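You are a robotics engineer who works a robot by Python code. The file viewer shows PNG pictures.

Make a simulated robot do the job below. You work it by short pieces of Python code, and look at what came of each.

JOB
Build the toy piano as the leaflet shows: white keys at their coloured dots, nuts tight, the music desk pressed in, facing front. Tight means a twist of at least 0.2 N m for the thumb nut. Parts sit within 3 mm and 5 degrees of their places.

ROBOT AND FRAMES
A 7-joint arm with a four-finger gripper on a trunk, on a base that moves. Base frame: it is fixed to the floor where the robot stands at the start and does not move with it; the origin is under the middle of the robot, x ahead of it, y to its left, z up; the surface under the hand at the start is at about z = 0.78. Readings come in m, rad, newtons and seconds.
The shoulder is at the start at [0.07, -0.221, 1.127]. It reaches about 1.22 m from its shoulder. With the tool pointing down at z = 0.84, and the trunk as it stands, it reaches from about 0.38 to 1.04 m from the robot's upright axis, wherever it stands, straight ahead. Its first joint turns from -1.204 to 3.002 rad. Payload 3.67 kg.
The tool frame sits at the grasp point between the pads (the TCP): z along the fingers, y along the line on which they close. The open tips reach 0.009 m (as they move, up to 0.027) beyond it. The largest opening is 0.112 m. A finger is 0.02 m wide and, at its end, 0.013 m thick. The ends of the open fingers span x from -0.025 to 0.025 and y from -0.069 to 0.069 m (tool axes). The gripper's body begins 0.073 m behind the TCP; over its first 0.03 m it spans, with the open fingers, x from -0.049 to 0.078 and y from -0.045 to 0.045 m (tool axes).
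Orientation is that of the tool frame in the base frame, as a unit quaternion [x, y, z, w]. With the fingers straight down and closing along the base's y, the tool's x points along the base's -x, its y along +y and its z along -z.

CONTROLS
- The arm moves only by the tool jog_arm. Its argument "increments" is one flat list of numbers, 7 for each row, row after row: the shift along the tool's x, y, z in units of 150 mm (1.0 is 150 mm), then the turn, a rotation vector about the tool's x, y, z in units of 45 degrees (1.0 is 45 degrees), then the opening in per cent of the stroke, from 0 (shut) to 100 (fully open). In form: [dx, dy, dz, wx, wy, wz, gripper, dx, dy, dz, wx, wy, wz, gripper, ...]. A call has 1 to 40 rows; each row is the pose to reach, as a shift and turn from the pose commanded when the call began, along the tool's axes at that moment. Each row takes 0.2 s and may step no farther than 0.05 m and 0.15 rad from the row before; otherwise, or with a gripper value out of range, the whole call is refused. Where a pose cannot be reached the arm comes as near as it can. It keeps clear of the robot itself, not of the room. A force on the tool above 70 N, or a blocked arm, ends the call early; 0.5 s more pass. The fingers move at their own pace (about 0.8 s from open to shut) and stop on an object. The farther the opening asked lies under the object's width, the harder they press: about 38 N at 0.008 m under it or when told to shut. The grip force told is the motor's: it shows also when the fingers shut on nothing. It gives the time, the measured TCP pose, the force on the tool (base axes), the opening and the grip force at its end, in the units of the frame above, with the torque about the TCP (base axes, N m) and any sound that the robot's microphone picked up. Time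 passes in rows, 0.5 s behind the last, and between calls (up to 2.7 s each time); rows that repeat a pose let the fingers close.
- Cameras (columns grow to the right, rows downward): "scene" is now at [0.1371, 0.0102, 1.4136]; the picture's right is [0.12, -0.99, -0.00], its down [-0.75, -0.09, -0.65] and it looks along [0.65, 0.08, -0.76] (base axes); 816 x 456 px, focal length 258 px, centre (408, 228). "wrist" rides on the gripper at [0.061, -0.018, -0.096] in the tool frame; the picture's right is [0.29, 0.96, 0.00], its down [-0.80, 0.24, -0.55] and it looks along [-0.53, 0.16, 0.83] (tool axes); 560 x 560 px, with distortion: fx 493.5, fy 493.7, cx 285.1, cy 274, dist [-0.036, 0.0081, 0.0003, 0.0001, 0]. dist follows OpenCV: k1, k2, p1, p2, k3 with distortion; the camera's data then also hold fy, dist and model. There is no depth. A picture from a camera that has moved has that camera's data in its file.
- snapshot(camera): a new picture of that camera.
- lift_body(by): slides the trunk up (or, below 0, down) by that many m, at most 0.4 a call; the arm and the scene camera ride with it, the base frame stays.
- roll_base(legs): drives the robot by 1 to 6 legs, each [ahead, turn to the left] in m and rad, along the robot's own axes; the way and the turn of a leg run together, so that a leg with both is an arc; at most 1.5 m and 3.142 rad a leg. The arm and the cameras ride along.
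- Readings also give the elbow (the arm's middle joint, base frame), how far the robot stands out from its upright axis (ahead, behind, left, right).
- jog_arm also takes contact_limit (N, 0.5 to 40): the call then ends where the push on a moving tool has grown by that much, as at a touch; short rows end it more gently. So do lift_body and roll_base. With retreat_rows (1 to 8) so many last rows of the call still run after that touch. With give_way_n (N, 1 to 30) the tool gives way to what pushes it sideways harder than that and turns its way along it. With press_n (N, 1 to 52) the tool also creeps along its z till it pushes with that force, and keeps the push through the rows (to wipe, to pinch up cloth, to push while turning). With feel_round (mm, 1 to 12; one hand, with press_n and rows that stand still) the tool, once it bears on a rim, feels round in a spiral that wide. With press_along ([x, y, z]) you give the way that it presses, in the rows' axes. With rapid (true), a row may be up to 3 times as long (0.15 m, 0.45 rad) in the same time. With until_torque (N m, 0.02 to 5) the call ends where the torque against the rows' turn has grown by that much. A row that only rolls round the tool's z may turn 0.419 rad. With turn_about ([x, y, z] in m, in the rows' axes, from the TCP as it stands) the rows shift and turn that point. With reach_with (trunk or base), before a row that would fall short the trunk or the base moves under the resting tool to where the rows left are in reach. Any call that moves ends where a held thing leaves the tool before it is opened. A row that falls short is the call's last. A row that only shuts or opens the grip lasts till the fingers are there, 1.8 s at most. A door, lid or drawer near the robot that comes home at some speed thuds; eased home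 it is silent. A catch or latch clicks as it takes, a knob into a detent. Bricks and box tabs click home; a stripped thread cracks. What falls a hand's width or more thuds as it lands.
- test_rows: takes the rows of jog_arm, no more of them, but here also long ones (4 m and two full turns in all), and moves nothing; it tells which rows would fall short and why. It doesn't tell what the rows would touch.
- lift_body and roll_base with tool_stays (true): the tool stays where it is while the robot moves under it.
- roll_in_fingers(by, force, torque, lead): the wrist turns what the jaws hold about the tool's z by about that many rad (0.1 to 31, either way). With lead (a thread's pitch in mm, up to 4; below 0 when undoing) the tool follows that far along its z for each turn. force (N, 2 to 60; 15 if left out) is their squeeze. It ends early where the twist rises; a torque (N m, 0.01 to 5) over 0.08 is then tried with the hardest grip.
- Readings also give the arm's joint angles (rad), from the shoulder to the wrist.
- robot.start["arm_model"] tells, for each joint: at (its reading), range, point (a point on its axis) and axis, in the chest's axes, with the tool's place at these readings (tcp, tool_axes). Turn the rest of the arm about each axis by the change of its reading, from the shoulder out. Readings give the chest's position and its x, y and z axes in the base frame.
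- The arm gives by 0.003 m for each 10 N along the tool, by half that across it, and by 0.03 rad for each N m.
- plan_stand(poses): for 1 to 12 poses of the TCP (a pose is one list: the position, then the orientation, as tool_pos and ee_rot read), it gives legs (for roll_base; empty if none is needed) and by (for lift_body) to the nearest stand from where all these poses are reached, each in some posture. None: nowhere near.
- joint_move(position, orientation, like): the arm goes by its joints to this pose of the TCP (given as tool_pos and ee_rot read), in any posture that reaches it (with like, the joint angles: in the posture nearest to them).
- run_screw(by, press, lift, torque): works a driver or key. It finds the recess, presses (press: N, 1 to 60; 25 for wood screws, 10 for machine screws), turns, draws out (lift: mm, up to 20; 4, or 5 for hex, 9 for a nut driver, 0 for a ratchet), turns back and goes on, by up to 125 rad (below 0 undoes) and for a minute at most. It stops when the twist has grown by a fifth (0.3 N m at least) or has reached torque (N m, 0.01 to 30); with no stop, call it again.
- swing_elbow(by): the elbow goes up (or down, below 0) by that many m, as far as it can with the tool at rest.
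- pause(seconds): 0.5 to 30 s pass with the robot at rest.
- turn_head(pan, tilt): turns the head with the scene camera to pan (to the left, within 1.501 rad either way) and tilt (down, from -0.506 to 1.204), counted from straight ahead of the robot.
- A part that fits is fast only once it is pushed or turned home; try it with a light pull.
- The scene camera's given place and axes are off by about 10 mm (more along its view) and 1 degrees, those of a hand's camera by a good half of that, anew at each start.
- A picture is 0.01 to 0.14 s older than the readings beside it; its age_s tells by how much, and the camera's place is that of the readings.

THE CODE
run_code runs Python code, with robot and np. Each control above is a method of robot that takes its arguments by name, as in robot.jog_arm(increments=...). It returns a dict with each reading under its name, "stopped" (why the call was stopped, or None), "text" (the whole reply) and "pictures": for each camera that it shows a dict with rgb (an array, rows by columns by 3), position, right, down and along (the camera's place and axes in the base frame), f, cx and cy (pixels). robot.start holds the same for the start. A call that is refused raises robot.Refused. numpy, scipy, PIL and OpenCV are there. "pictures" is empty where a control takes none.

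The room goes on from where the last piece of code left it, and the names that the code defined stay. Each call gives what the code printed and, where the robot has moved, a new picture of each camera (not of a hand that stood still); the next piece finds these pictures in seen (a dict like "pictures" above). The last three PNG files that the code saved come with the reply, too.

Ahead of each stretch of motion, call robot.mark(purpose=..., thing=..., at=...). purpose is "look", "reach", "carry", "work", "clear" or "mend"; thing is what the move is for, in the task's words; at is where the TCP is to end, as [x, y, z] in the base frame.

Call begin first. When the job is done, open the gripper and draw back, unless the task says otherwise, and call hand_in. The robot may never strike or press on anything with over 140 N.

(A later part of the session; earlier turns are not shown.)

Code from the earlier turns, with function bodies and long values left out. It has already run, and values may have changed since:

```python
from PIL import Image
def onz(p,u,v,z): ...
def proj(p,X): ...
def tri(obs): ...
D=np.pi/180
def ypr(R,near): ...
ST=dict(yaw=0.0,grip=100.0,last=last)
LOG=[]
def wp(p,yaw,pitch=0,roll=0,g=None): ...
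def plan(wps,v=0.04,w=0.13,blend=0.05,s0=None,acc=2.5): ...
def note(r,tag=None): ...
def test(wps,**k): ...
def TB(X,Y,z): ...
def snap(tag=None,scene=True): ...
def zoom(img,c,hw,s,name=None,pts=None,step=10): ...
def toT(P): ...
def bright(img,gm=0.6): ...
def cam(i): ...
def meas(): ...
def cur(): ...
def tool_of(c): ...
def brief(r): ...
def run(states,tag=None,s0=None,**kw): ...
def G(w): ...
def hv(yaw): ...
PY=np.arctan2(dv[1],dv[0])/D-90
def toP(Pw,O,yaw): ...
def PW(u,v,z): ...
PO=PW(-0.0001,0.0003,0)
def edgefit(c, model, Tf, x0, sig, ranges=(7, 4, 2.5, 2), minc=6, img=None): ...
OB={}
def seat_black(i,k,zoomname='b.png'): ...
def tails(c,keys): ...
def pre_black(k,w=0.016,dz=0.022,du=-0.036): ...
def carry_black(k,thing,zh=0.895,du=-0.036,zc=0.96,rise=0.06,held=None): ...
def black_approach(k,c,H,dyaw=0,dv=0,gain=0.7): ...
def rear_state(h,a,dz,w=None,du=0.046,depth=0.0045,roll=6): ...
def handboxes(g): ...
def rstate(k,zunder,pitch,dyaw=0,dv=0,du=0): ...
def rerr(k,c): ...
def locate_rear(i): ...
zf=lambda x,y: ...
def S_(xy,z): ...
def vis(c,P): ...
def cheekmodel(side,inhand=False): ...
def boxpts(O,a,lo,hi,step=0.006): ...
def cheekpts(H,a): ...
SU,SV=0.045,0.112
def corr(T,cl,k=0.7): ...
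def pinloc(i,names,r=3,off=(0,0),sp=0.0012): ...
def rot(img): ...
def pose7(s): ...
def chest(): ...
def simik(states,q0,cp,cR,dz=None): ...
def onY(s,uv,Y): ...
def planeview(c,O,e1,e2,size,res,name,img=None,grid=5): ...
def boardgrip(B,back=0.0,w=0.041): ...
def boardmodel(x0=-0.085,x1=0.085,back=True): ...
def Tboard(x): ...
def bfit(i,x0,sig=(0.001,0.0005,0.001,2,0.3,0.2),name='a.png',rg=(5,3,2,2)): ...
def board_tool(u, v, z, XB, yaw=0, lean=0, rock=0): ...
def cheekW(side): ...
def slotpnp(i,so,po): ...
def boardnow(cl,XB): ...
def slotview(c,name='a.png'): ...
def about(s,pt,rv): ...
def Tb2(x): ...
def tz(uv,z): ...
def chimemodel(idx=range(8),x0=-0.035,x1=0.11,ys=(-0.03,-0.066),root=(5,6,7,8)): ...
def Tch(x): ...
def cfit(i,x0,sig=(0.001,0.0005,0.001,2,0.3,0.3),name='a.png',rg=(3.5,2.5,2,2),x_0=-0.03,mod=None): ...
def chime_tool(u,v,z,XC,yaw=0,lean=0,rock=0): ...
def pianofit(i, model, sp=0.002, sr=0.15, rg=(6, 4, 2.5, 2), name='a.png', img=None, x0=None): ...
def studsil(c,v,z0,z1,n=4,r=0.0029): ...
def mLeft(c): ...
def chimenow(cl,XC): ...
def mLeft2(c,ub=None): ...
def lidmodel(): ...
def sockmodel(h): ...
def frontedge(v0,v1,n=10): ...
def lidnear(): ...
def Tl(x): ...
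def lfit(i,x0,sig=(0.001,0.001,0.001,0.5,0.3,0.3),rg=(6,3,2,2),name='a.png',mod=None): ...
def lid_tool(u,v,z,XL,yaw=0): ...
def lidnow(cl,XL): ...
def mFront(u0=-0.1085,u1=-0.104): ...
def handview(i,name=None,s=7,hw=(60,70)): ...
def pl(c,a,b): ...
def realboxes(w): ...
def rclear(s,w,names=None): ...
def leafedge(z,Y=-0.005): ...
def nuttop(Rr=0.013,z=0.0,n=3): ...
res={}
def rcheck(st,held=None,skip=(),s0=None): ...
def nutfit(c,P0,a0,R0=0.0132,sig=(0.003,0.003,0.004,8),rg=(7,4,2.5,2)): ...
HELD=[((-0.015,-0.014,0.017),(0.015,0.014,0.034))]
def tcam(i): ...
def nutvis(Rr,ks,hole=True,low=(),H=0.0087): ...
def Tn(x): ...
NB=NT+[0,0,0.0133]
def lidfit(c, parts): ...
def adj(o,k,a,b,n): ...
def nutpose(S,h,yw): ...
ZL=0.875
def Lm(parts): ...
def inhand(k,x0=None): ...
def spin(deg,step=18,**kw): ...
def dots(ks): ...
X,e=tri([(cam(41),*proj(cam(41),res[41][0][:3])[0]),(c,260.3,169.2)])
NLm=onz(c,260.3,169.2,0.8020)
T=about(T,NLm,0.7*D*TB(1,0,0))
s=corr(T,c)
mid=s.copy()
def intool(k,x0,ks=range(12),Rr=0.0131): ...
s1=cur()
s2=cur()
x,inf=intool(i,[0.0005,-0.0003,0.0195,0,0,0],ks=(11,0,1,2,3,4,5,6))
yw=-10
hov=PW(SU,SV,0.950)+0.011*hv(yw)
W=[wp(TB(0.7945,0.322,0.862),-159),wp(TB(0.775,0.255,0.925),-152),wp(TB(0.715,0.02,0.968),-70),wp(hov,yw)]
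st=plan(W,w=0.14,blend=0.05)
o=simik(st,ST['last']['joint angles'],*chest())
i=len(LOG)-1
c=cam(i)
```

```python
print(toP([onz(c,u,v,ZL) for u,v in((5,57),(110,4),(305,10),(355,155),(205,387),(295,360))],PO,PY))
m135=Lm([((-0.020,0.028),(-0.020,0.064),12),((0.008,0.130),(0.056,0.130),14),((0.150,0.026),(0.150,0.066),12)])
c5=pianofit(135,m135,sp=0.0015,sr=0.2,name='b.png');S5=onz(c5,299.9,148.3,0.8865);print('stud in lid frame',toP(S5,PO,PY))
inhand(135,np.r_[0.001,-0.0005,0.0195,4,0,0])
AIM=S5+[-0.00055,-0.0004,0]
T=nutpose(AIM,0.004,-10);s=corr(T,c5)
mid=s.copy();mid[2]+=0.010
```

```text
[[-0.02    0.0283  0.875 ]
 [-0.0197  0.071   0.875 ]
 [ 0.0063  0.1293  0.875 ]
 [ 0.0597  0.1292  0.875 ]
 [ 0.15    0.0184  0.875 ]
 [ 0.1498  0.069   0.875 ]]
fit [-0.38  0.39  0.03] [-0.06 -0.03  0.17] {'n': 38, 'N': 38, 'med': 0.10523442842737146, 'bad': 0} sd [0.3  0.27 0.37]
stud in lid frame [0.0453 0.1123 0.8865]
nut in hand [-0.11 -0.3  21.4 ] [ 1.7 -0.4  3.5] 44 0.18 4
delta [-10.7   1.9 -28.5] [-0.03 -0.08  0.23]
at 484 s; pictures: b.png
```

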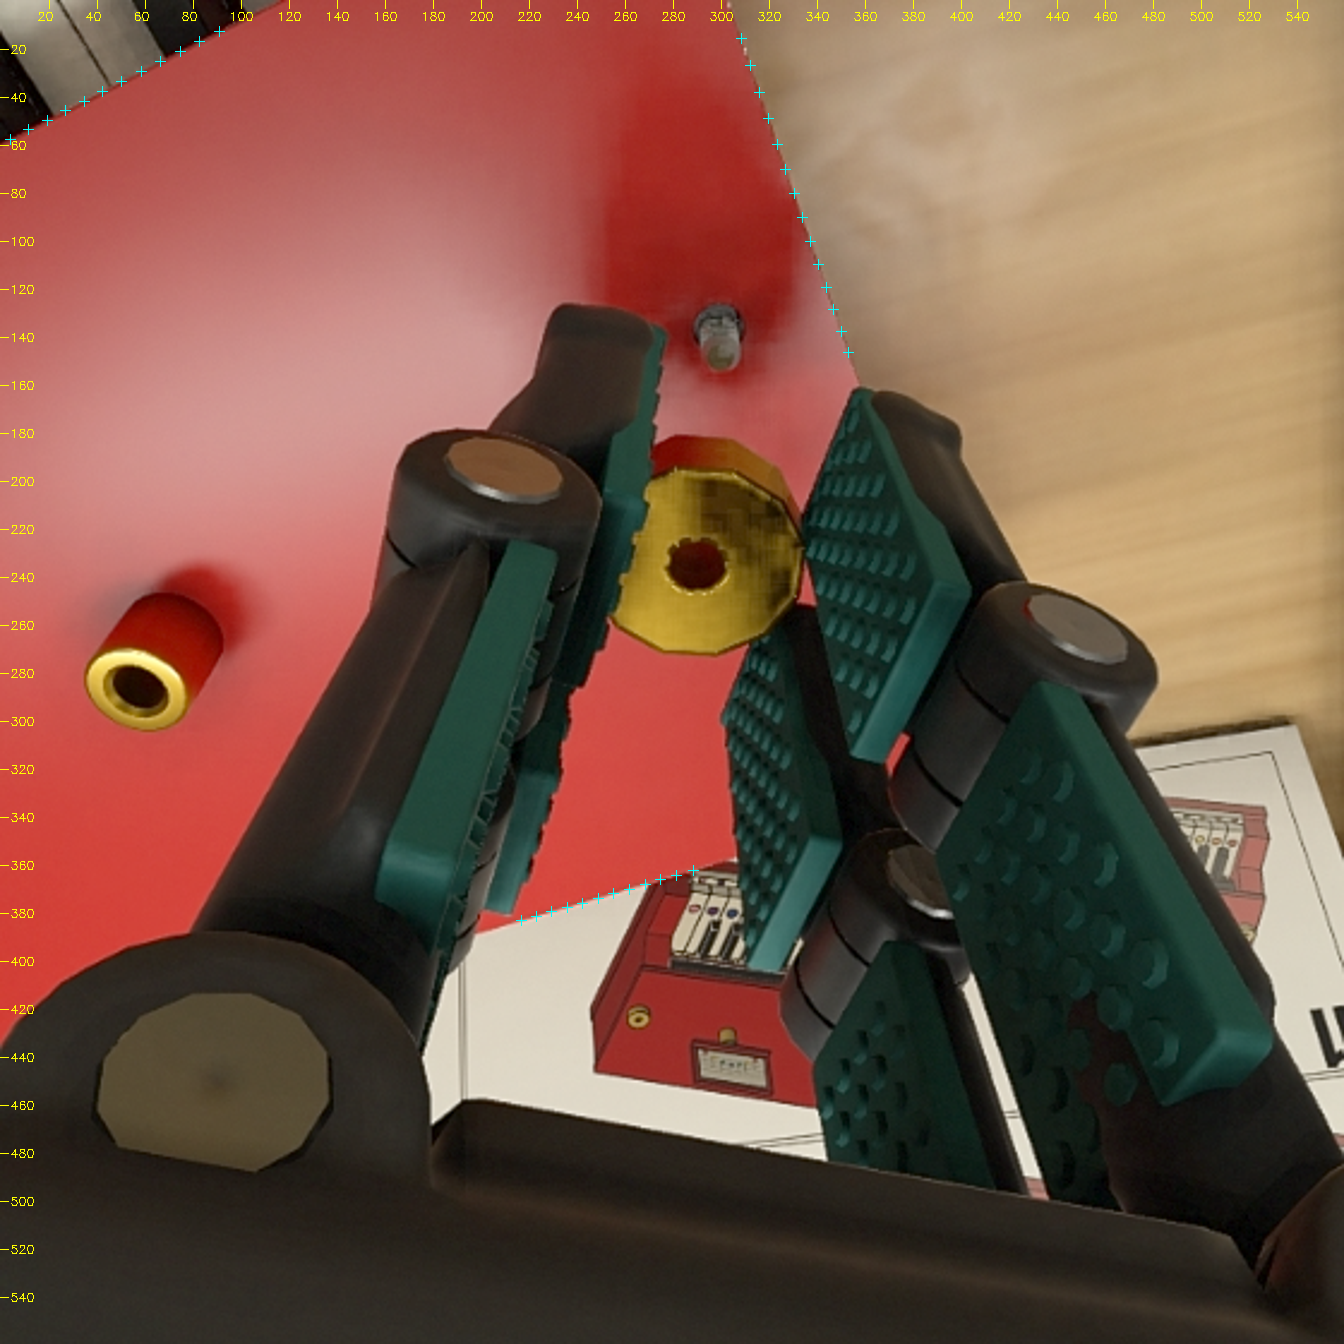

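```python
r=run(plan([mid,s],v=0.012,blend=0.01));snap('nutL_al');i=len(LOG)-1
m136=Lm([((-0.020,0.045),(-0.020,0.092),14),((0.000,0.130),(0.040,0.130),14),((0.150,0.030),(0.150,0.066),12)])
cl=pianofit(i,m136,sp=0.0015,sr=0.2);p,R=tool_of(cl);print('nut bottom - aim',(p+R@NB-AIM)*1000,ypr(R,0)/D)
```

```text
t=484.9 pos=[0.6739 0.1132 0.9223] ypr=[-9.87 -0.24  0.09] meas-cmd=[ 2.1 -0.7  0.8][ 0.16 -0.16 -0.14] F=[-0.8, -0.1, -0.1] M=[0.0, 0.02, 0.02] w=0.0226 gf=18.2 q=[1.998, 0.712, 0.586, 2.126, 1.497, 0.819, -1.171] elb=[0.7174, -0.2345, 1.4724] chz=1.3323 stop=None
snap 136 nutL_al
fit [-0.38 -0.27 -0.33] [-0.18 -0.06  0.05] {'n': 39, 'N': 40, 'med': 0.1493186203242771, 'bad': 4} sd [0.17 0.24 0.43]
nut bottom - aim [ 0.7103 -1.0332  2.9907] [-9.6906 -0.1306 -0.0537]
at 485 s; pictures: scene, wrist, a.png
```

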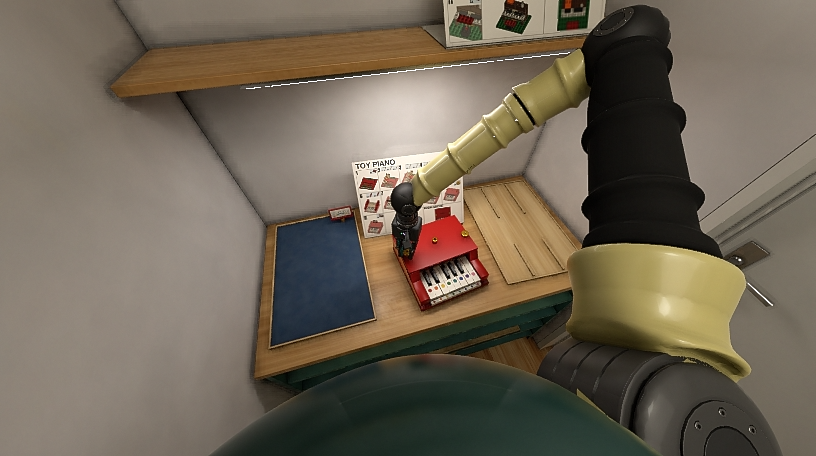

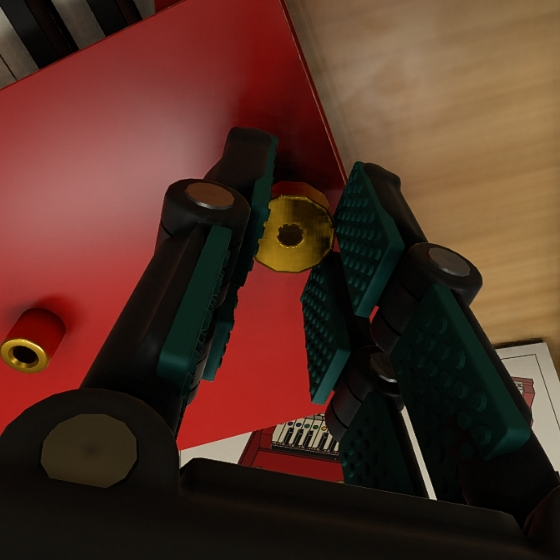

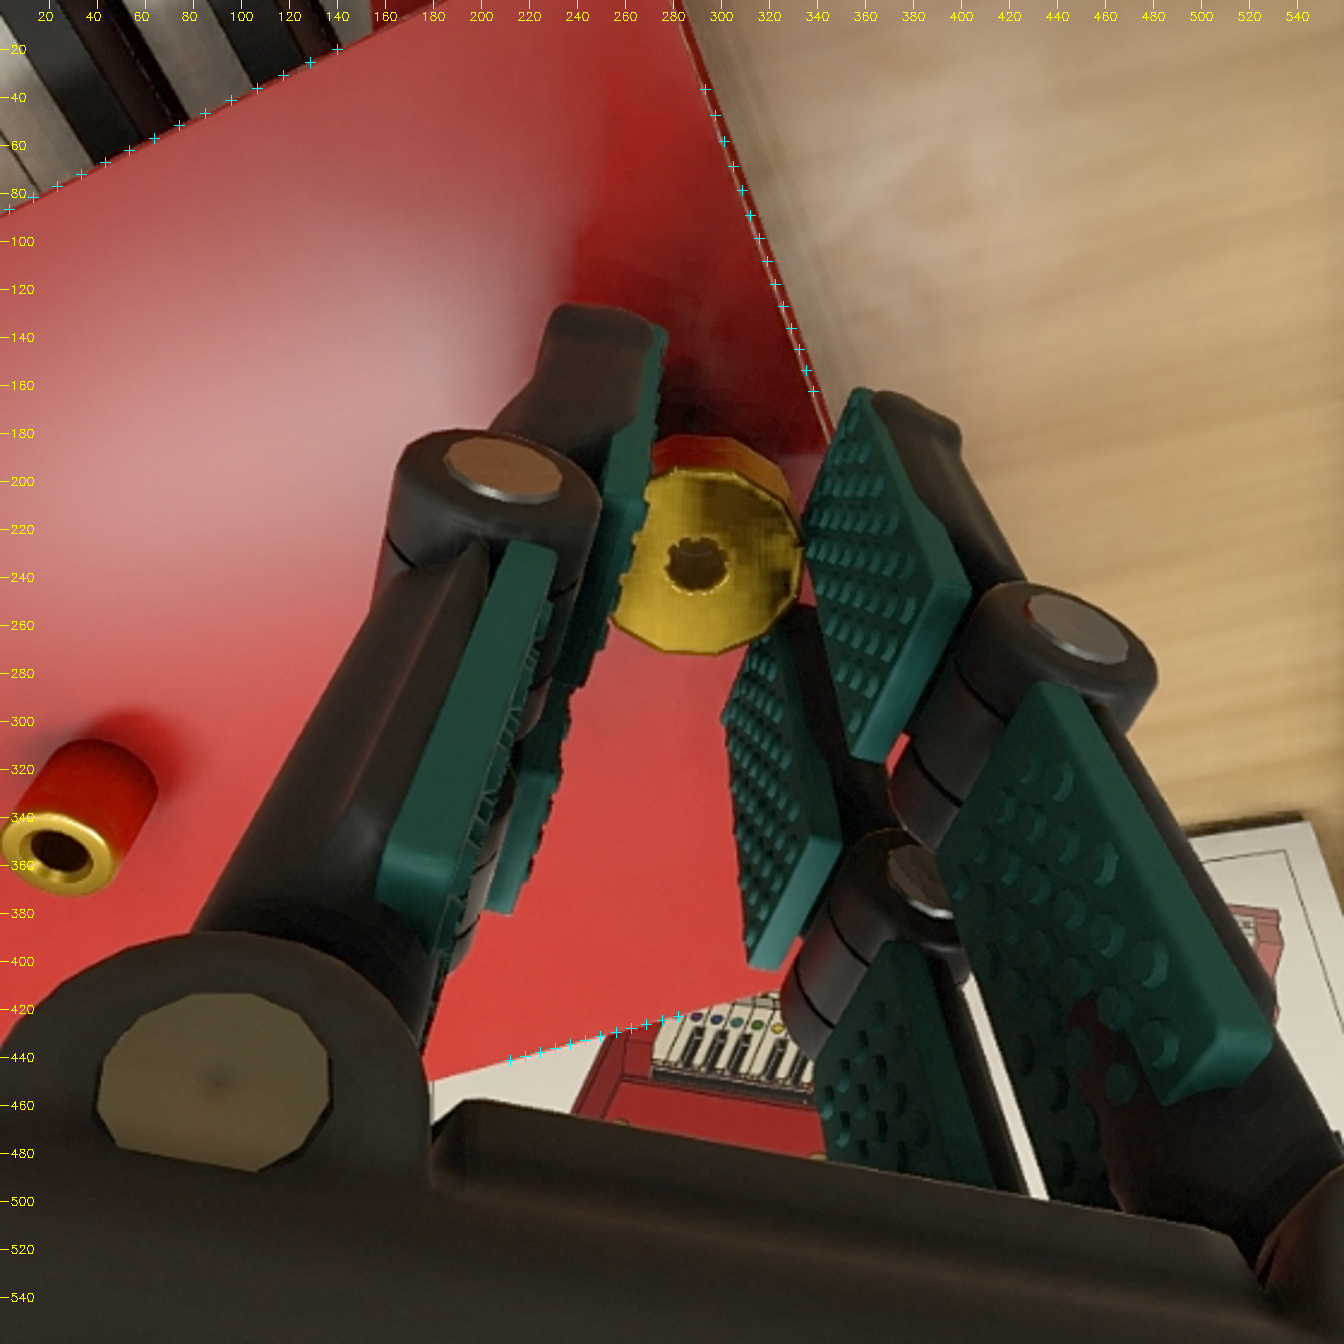

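```python
s=cur();s[:2]+=[-0.0006,0.0008]
st=[]
for dz in (0.0004,0.001,0.002,0.0032,0.0046,0.006,0.0072,0.0082,0.009):
    q=s.copy();q[2]-=dz;st.append(q)
r=run(st,contact_limit=3);snap('nutL_on');i=len(LOG)-1
cl=pianofit(i,m136,sp=0.0015,sr=0.2,name=None);p,R=tool_of(cl);print('nut bottom - aim',(p+R@NB-AIM)*1000,ypr(R,0)/D)
Image.fromarray(np.hstack([zoom(bright(LOG[k]['wrist']['rgb'],0.45),(290,225),(30,50),8,None) for k in(136,i)])).save('b.png')
```

```text
t=487.3 pos=[0.6727 0.1147 0.9148] ypr=[-9.87 -0.24  0.09] meas-cmd=[1.5 0.  2.3][ 0.16 -0.16 -0.14] F=[0.1, 0.8, 1.1] M=[-0.03, 0.05, -0.05] w=0.0226 gf=18.1 q=[1.984, 0.705, 0.585, 2.121, 1.485, 0.81, -1.161] elb=[0.7173, -0.234, 1.4698] chz=1.3323 stop=stopped in row 9: the force on the tool changed by as much as was asked; the commanded pose now lies on the row's line, as far along as the tool got
   > stopped in row 9: the force on the tool changed by as much as was asked; the commanded pose now lies on the row's line, as far along as the tool got
snap 137 nutL_on
fit [-0.31  0.85 -0.42] [-0.1  -0.03  0.24] {'n': 38, 'N': 40, 'med': 0.10922528732926846, 'bad': 2} sd [0.14 0.15 0.42]
nut bottom - aim [-0.0504  0.4108 -4.4885] [-9.5818 -0.167   0.0561]
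at 487 s; pictures: scene, wrist, b.png
```

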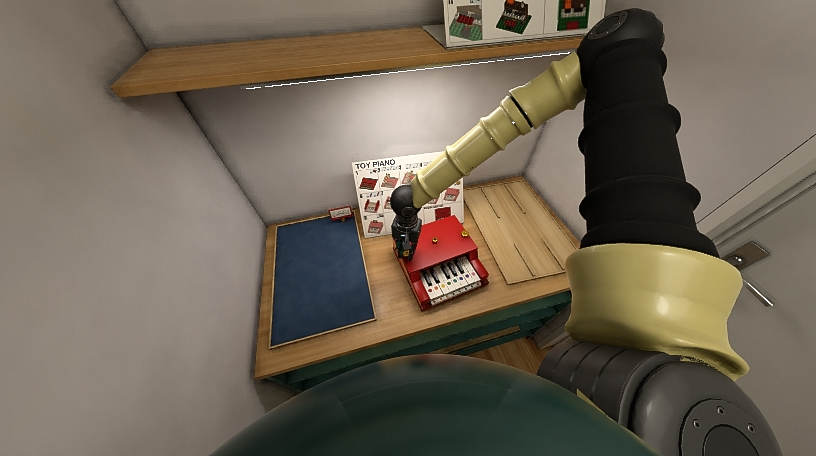

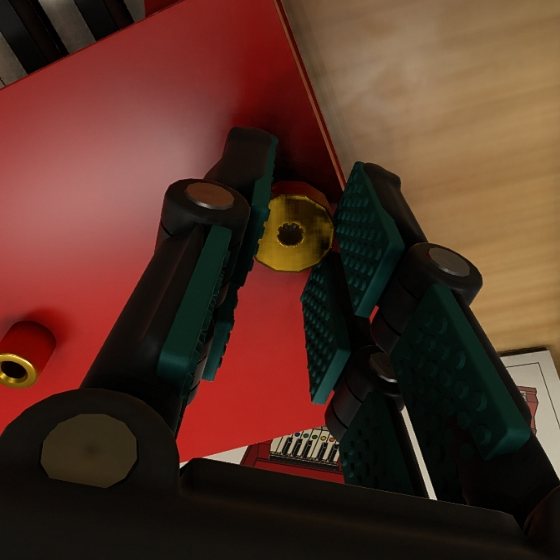

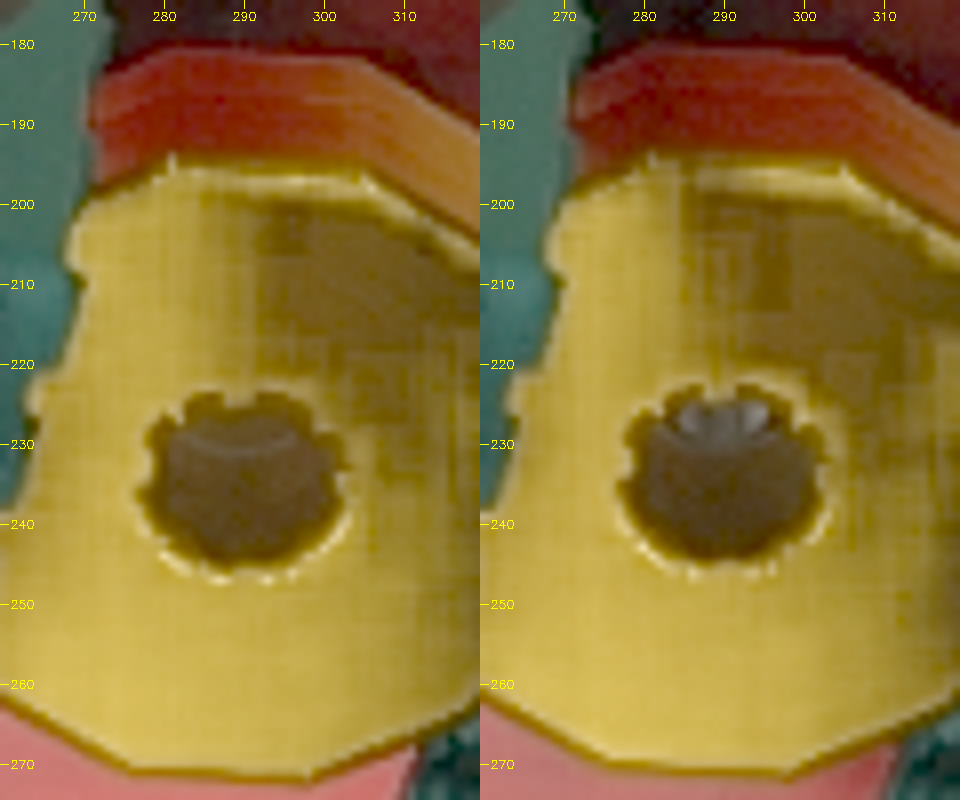

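```python
robot.mark(purpose="work",thing="second thumb nut",at=list(PW(SU,SV,0.910)))
r=spin(205,press_n=4,until_torque=0.15,turn_about=[0.0004,-0.0003,0.0]);snap('nutL_t1')
if not r['stopped']:
    r=robot.roll_in_fingers(by=28,force=15,torque=0.35,lead=1.0)
    note(r);ST['grip']=G(r['gripper_width']);ST['cmd']=meas();brief(r);snap('nutL_t2')
i=len(LOG)-1;zoom(bright(LOG[i]['wrist']['rgb'],0.6),(290,230),100,6,'a.png',step=20)
```

```text
t=490.7 pos=[0.6714 0.1141 0.9146] ypr=[-215.38    0.14   -0.44] meas-cmd=[0. 0. 0.][0. 0. 0.] F=[4.1, 1.2, 4.7] M=[0.0, -0.09, 0.02] w=0.0226 gf=18.1 q=[1.902, 0.787, 0.705, 2.122, 1.436, 0.915, 2.416] elb=[0.7252, -0.2628, 1.4301] chz=1.3339 stop=None
snap 138 nutL_t1
t=550.5 pos=[0.6712 0.1141 0.9102] ypr=[-226.05   -0.5    -0.59] meas-cmd=[0. 0. 0.][0. 0. 0.] F=[-0.2, -0.2, -0.2] M=[0.01, 0.0, -0.03] w=0.0348 gf=0.0 q=[2.039, 0.623, 0.489, 2.124, 1.492, 0.716, 2.653] elb=[0.7151, -0.1955, 1.4985] chz=1.3297 stop=None
   > mean force: [-0.41, 0.32, -0.47]
   > fingers rolled: 19.024
   > strokes: 7
snap 139 nutL_t2
at 551 s; pictures: scene, wrist, a.png
```

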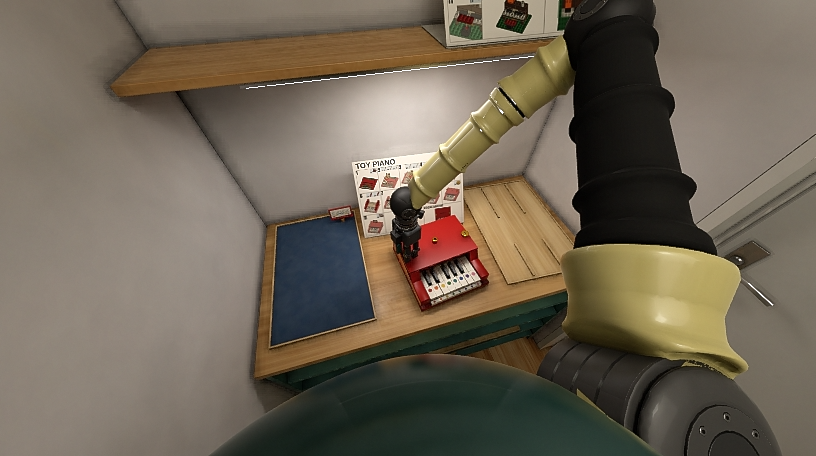

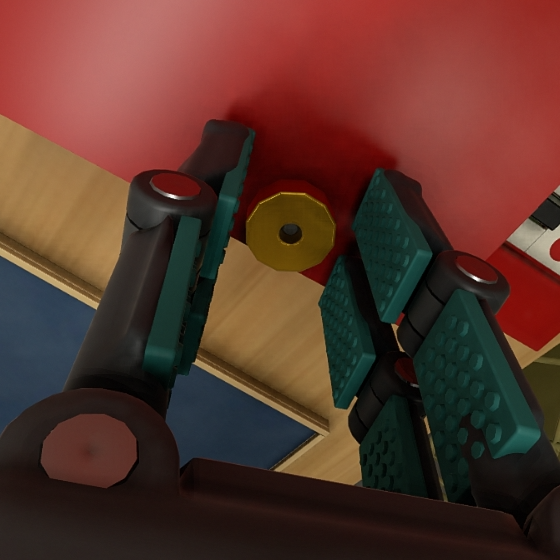

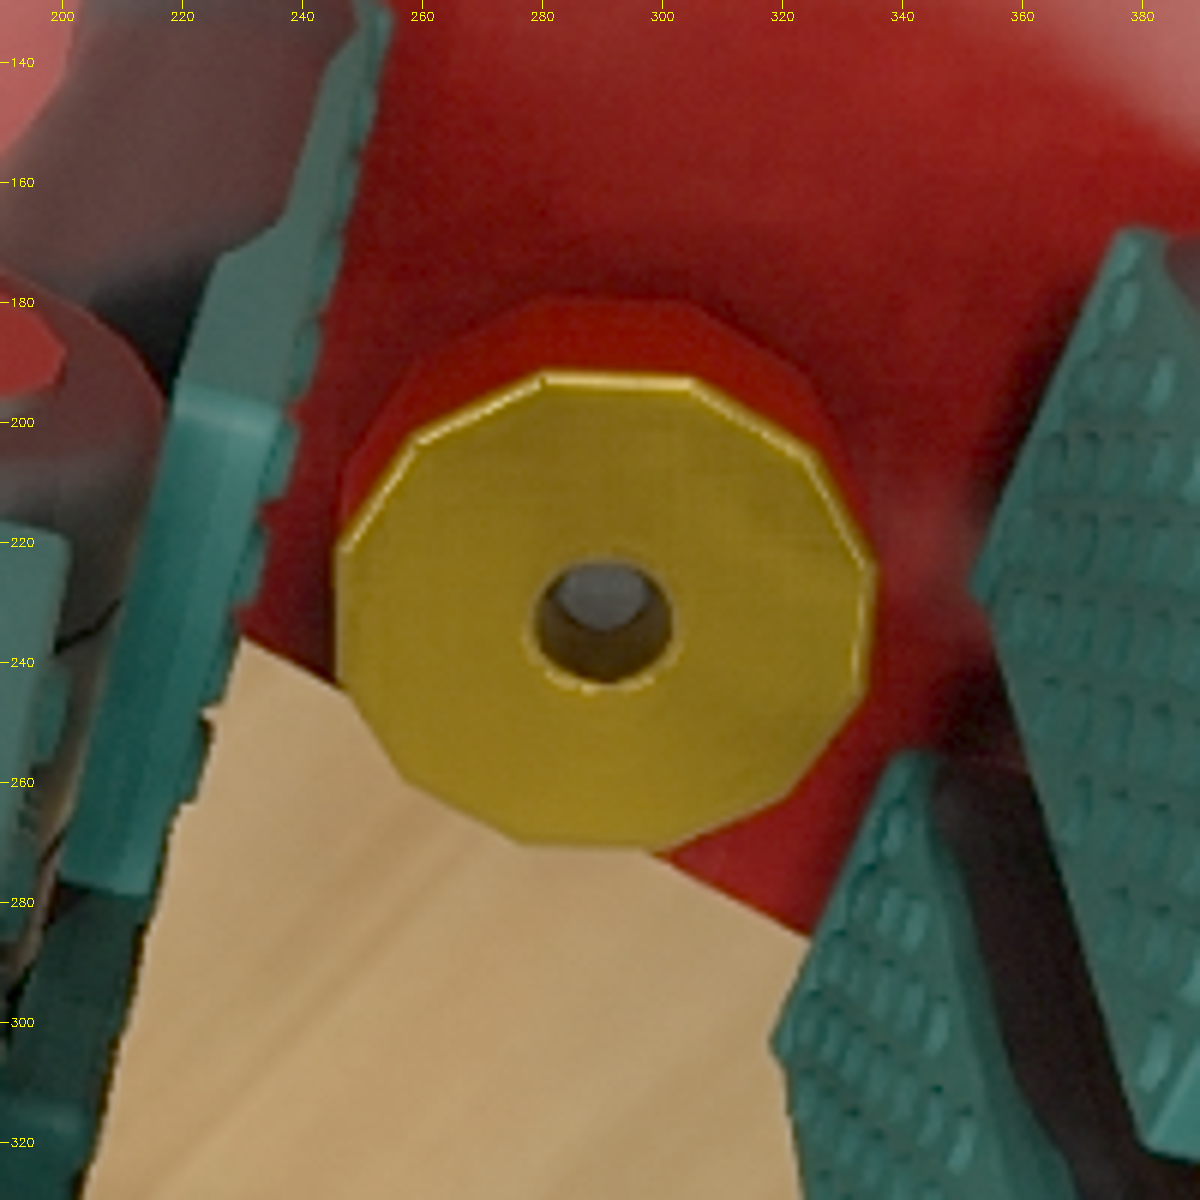

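```python
r=robot.roll_in_fingers(by=15,force=15,torque=0.35,lead=1.0)
note(r);ST['grip']=G(r['gripper_width']);ST['cmd']=meas();brief(r);snap('nutL_t3');i=len(LOG)-1
zoom(bright(LOG[i]['wrist']['rgb'],0.6),(290,230),100,6,'a.png',step=20)
```

```text
t=577.6 pos=[0.6731 0.1134 0.909 ] ypr=[-69.96  -0.54   0.18] meas-cmd=[0. 0. 0.][0. 0. 0.] F=[0.2, -1.0, 0.4] M=[0.01, -0.04, -0.01] w=0.0344 gf=0.0 q=[2.08, 0.553, 0.41, 2.119, 1.553, 0.614, -0.091] elb=[0.7083, -0.1683, 1.5203] chz=1.3297 stop=the twist at the wrist rose to the torque asked for
   > mean force: [-0.14, 0.04, 0.03]
   > fingers rolled: 3.194
   > strokes: 4
   > stopped: the twist at the wrist rose to the torque asked for
snap 140 nutL_t3
at 578 s; pictures: scene, wrist, a.png
```

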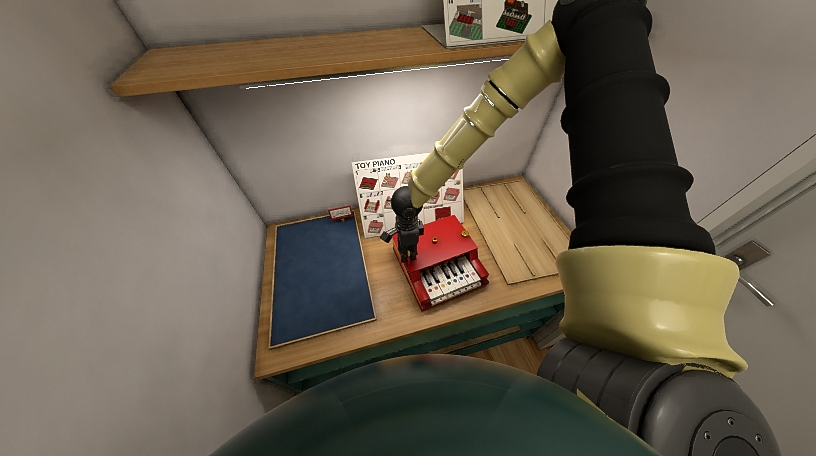

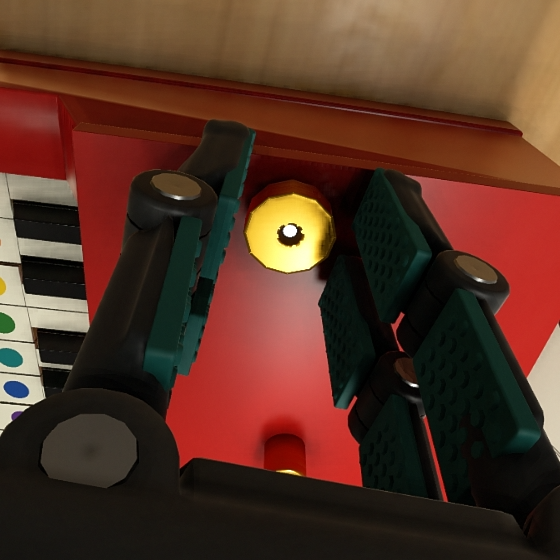

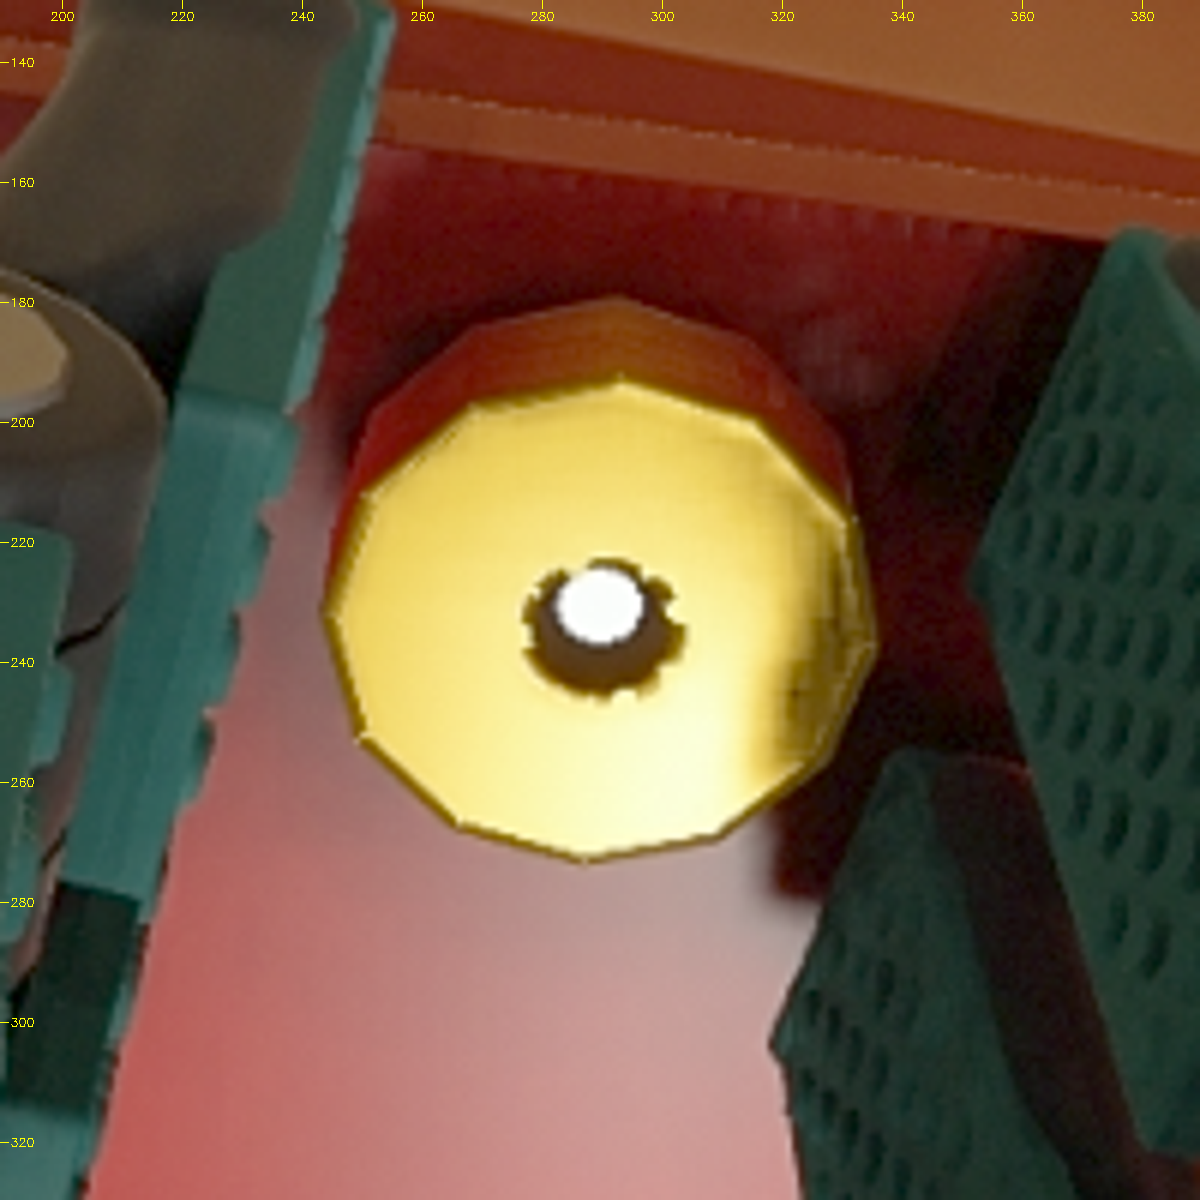

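```python
OB['nutLp']=np.array([PW(SU+0.013*np.cos(a),SV+0.013*np.sin(a),z) for a in np.arange(0,6.28,0.5) for z in(0.88,0.889)])
o=[]
for k in range(len(LOG)):
    if 'wrist' not in LOG[k]: continue
    cc=cam(k);P=TB(0.96,0.071,0.81);d=(P-cc['position'])@cc['along']
    if d>0.03 and max(abs((P-cc['position'])@cc['right']/d),abs((P-cc['position'])@cc['down']/d))<0.62: o.append(k)
print(o)
a=zoom(bright(LOG[66]['wrist']['rgb'],0.6),(255,385),(70,90),5,None,step=20)
b=zoom(bright(LOG[2]['wrist']['rgb'],0.6),(520,180),(40,60),7.5,None,step=20)
Image.fromarray(np.hstack([a,b])).save('a.png')
Image.fromarray(np.vstack([np.hstack([bright(LOG[k]['wrist']['rgb'],0.7) for k in ks]) for ks in((0,1,4),(5,8,22))])).save('b.png')
zoom(bright(LOG[2]['wrist']['rgb'],0.7),(410,115),(50,40),12,'c.png')
```

```text
[0, 1, 2, 5, 6, 7, 8, 17, 24, 50, 56, 66, 71, 72, 73, 99, 100, 101, 102, 103, 122, 123, 124]
at 578 s; pictures: a.png, b.png, c.png
```

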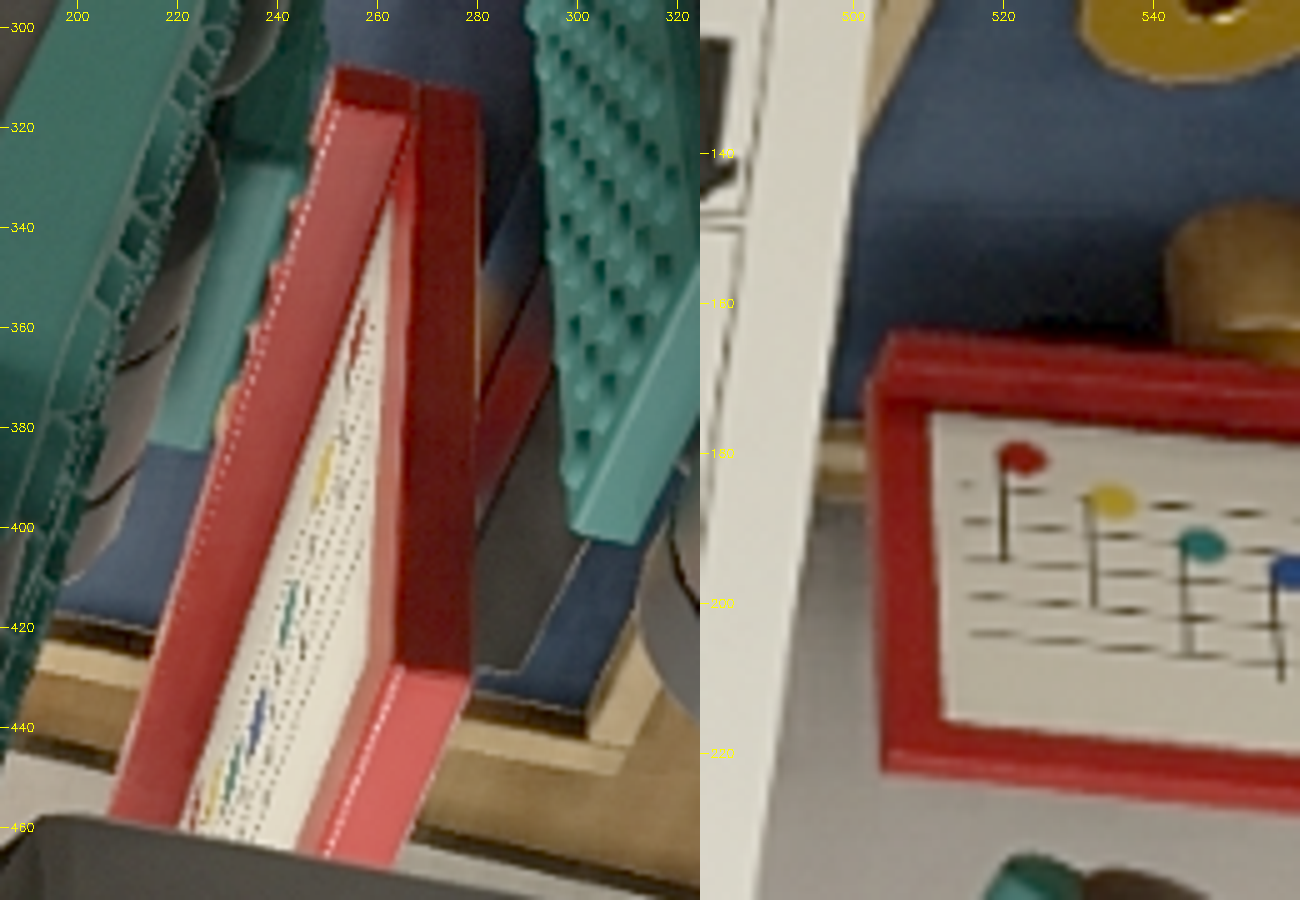

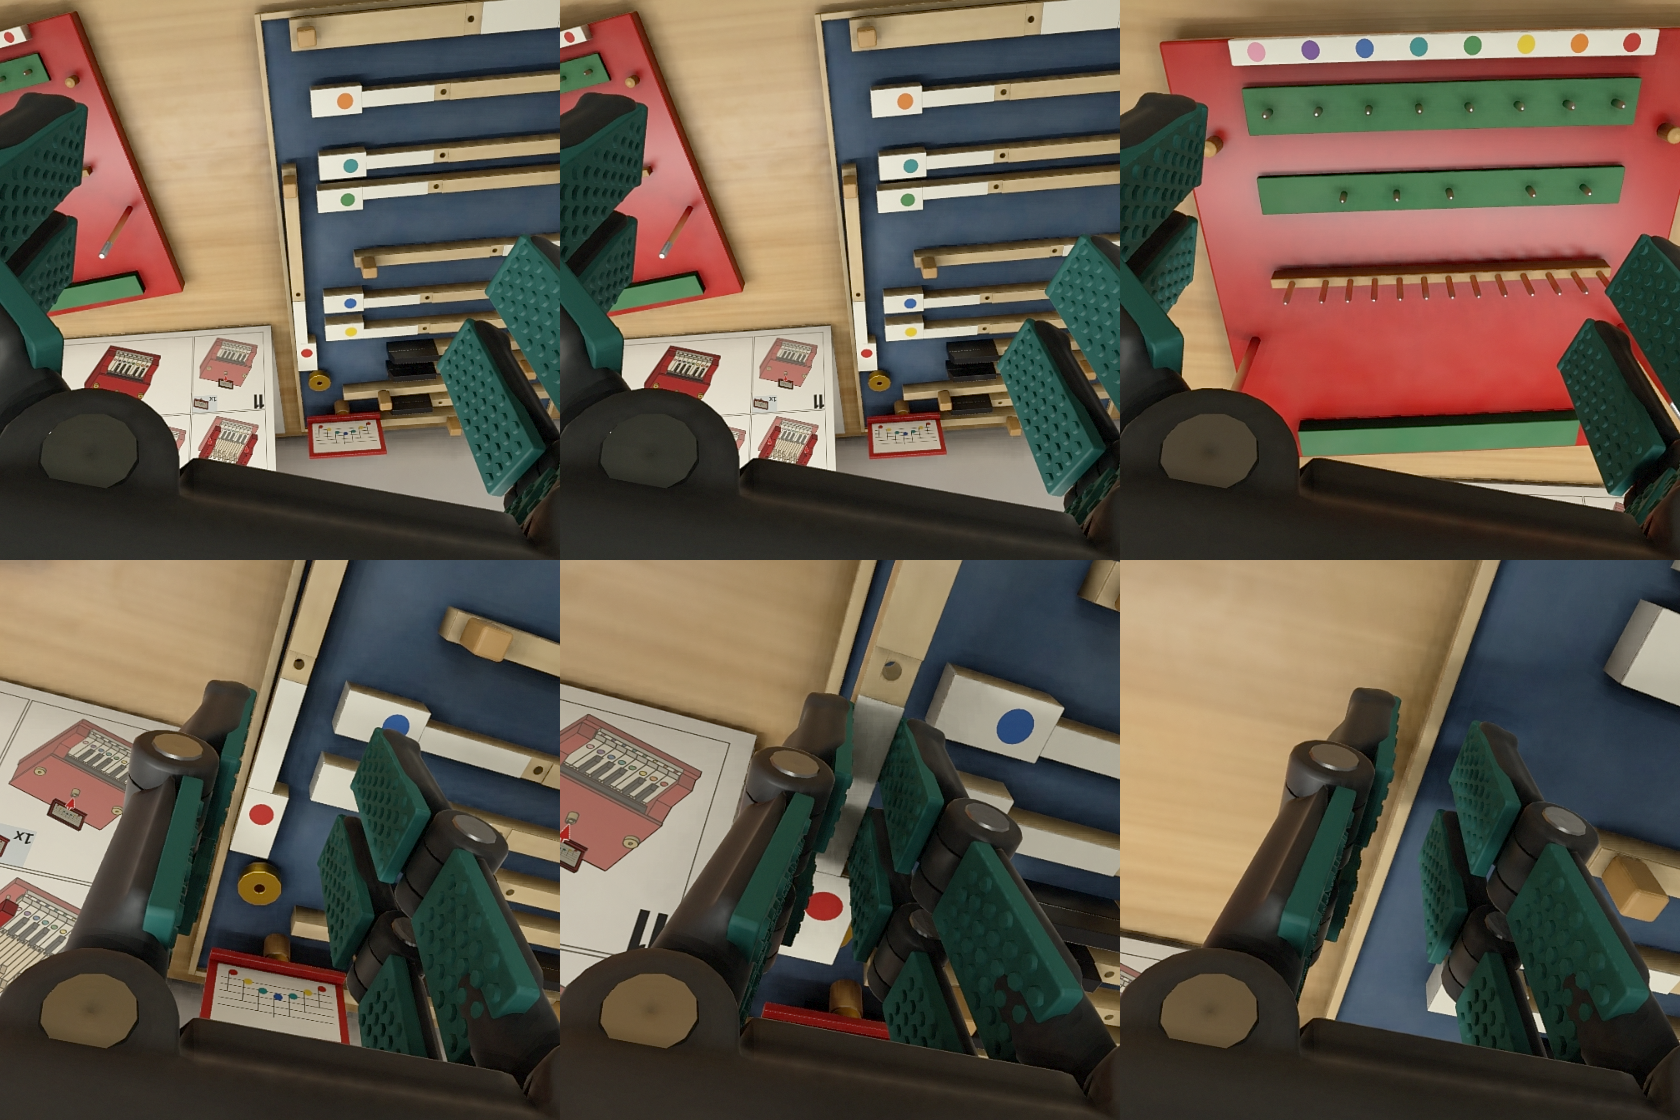

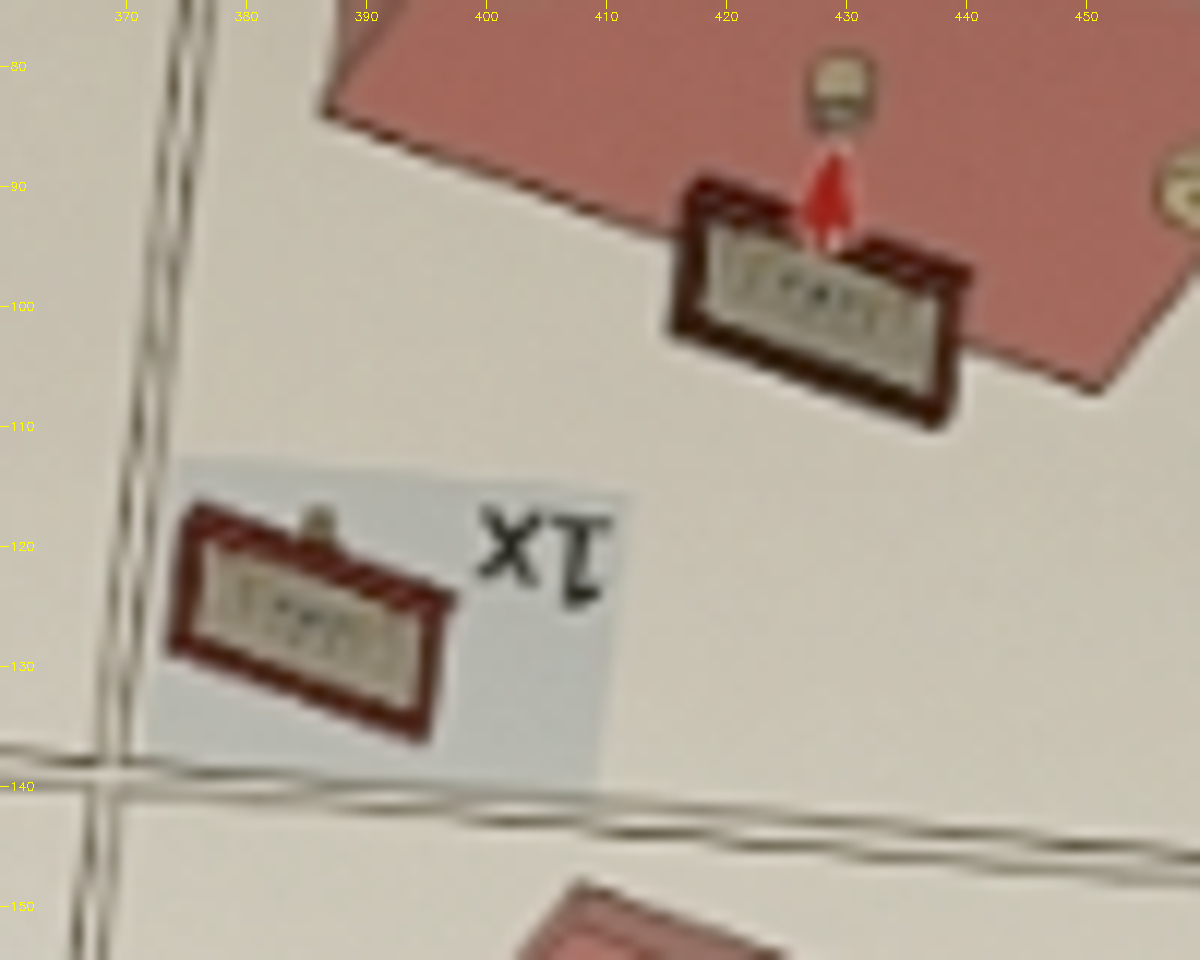

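```python
zoom(bright(LOG[5]['wrist']['rgb'],0.55),(277,425),(85,65),8,'a.png',step=10)
zoom(bright(LOG[8]['wrist']['rgb'],0.55),(270,445),(75,40),9,'b.png',step=10)
zoom(bright(LOG[0]['wrist']['rgb'],0.55),(346,428),(50,36),13,'c.png',step=10)
```

```text
at 578 s; pictures: a.png, b.png, c.png
```

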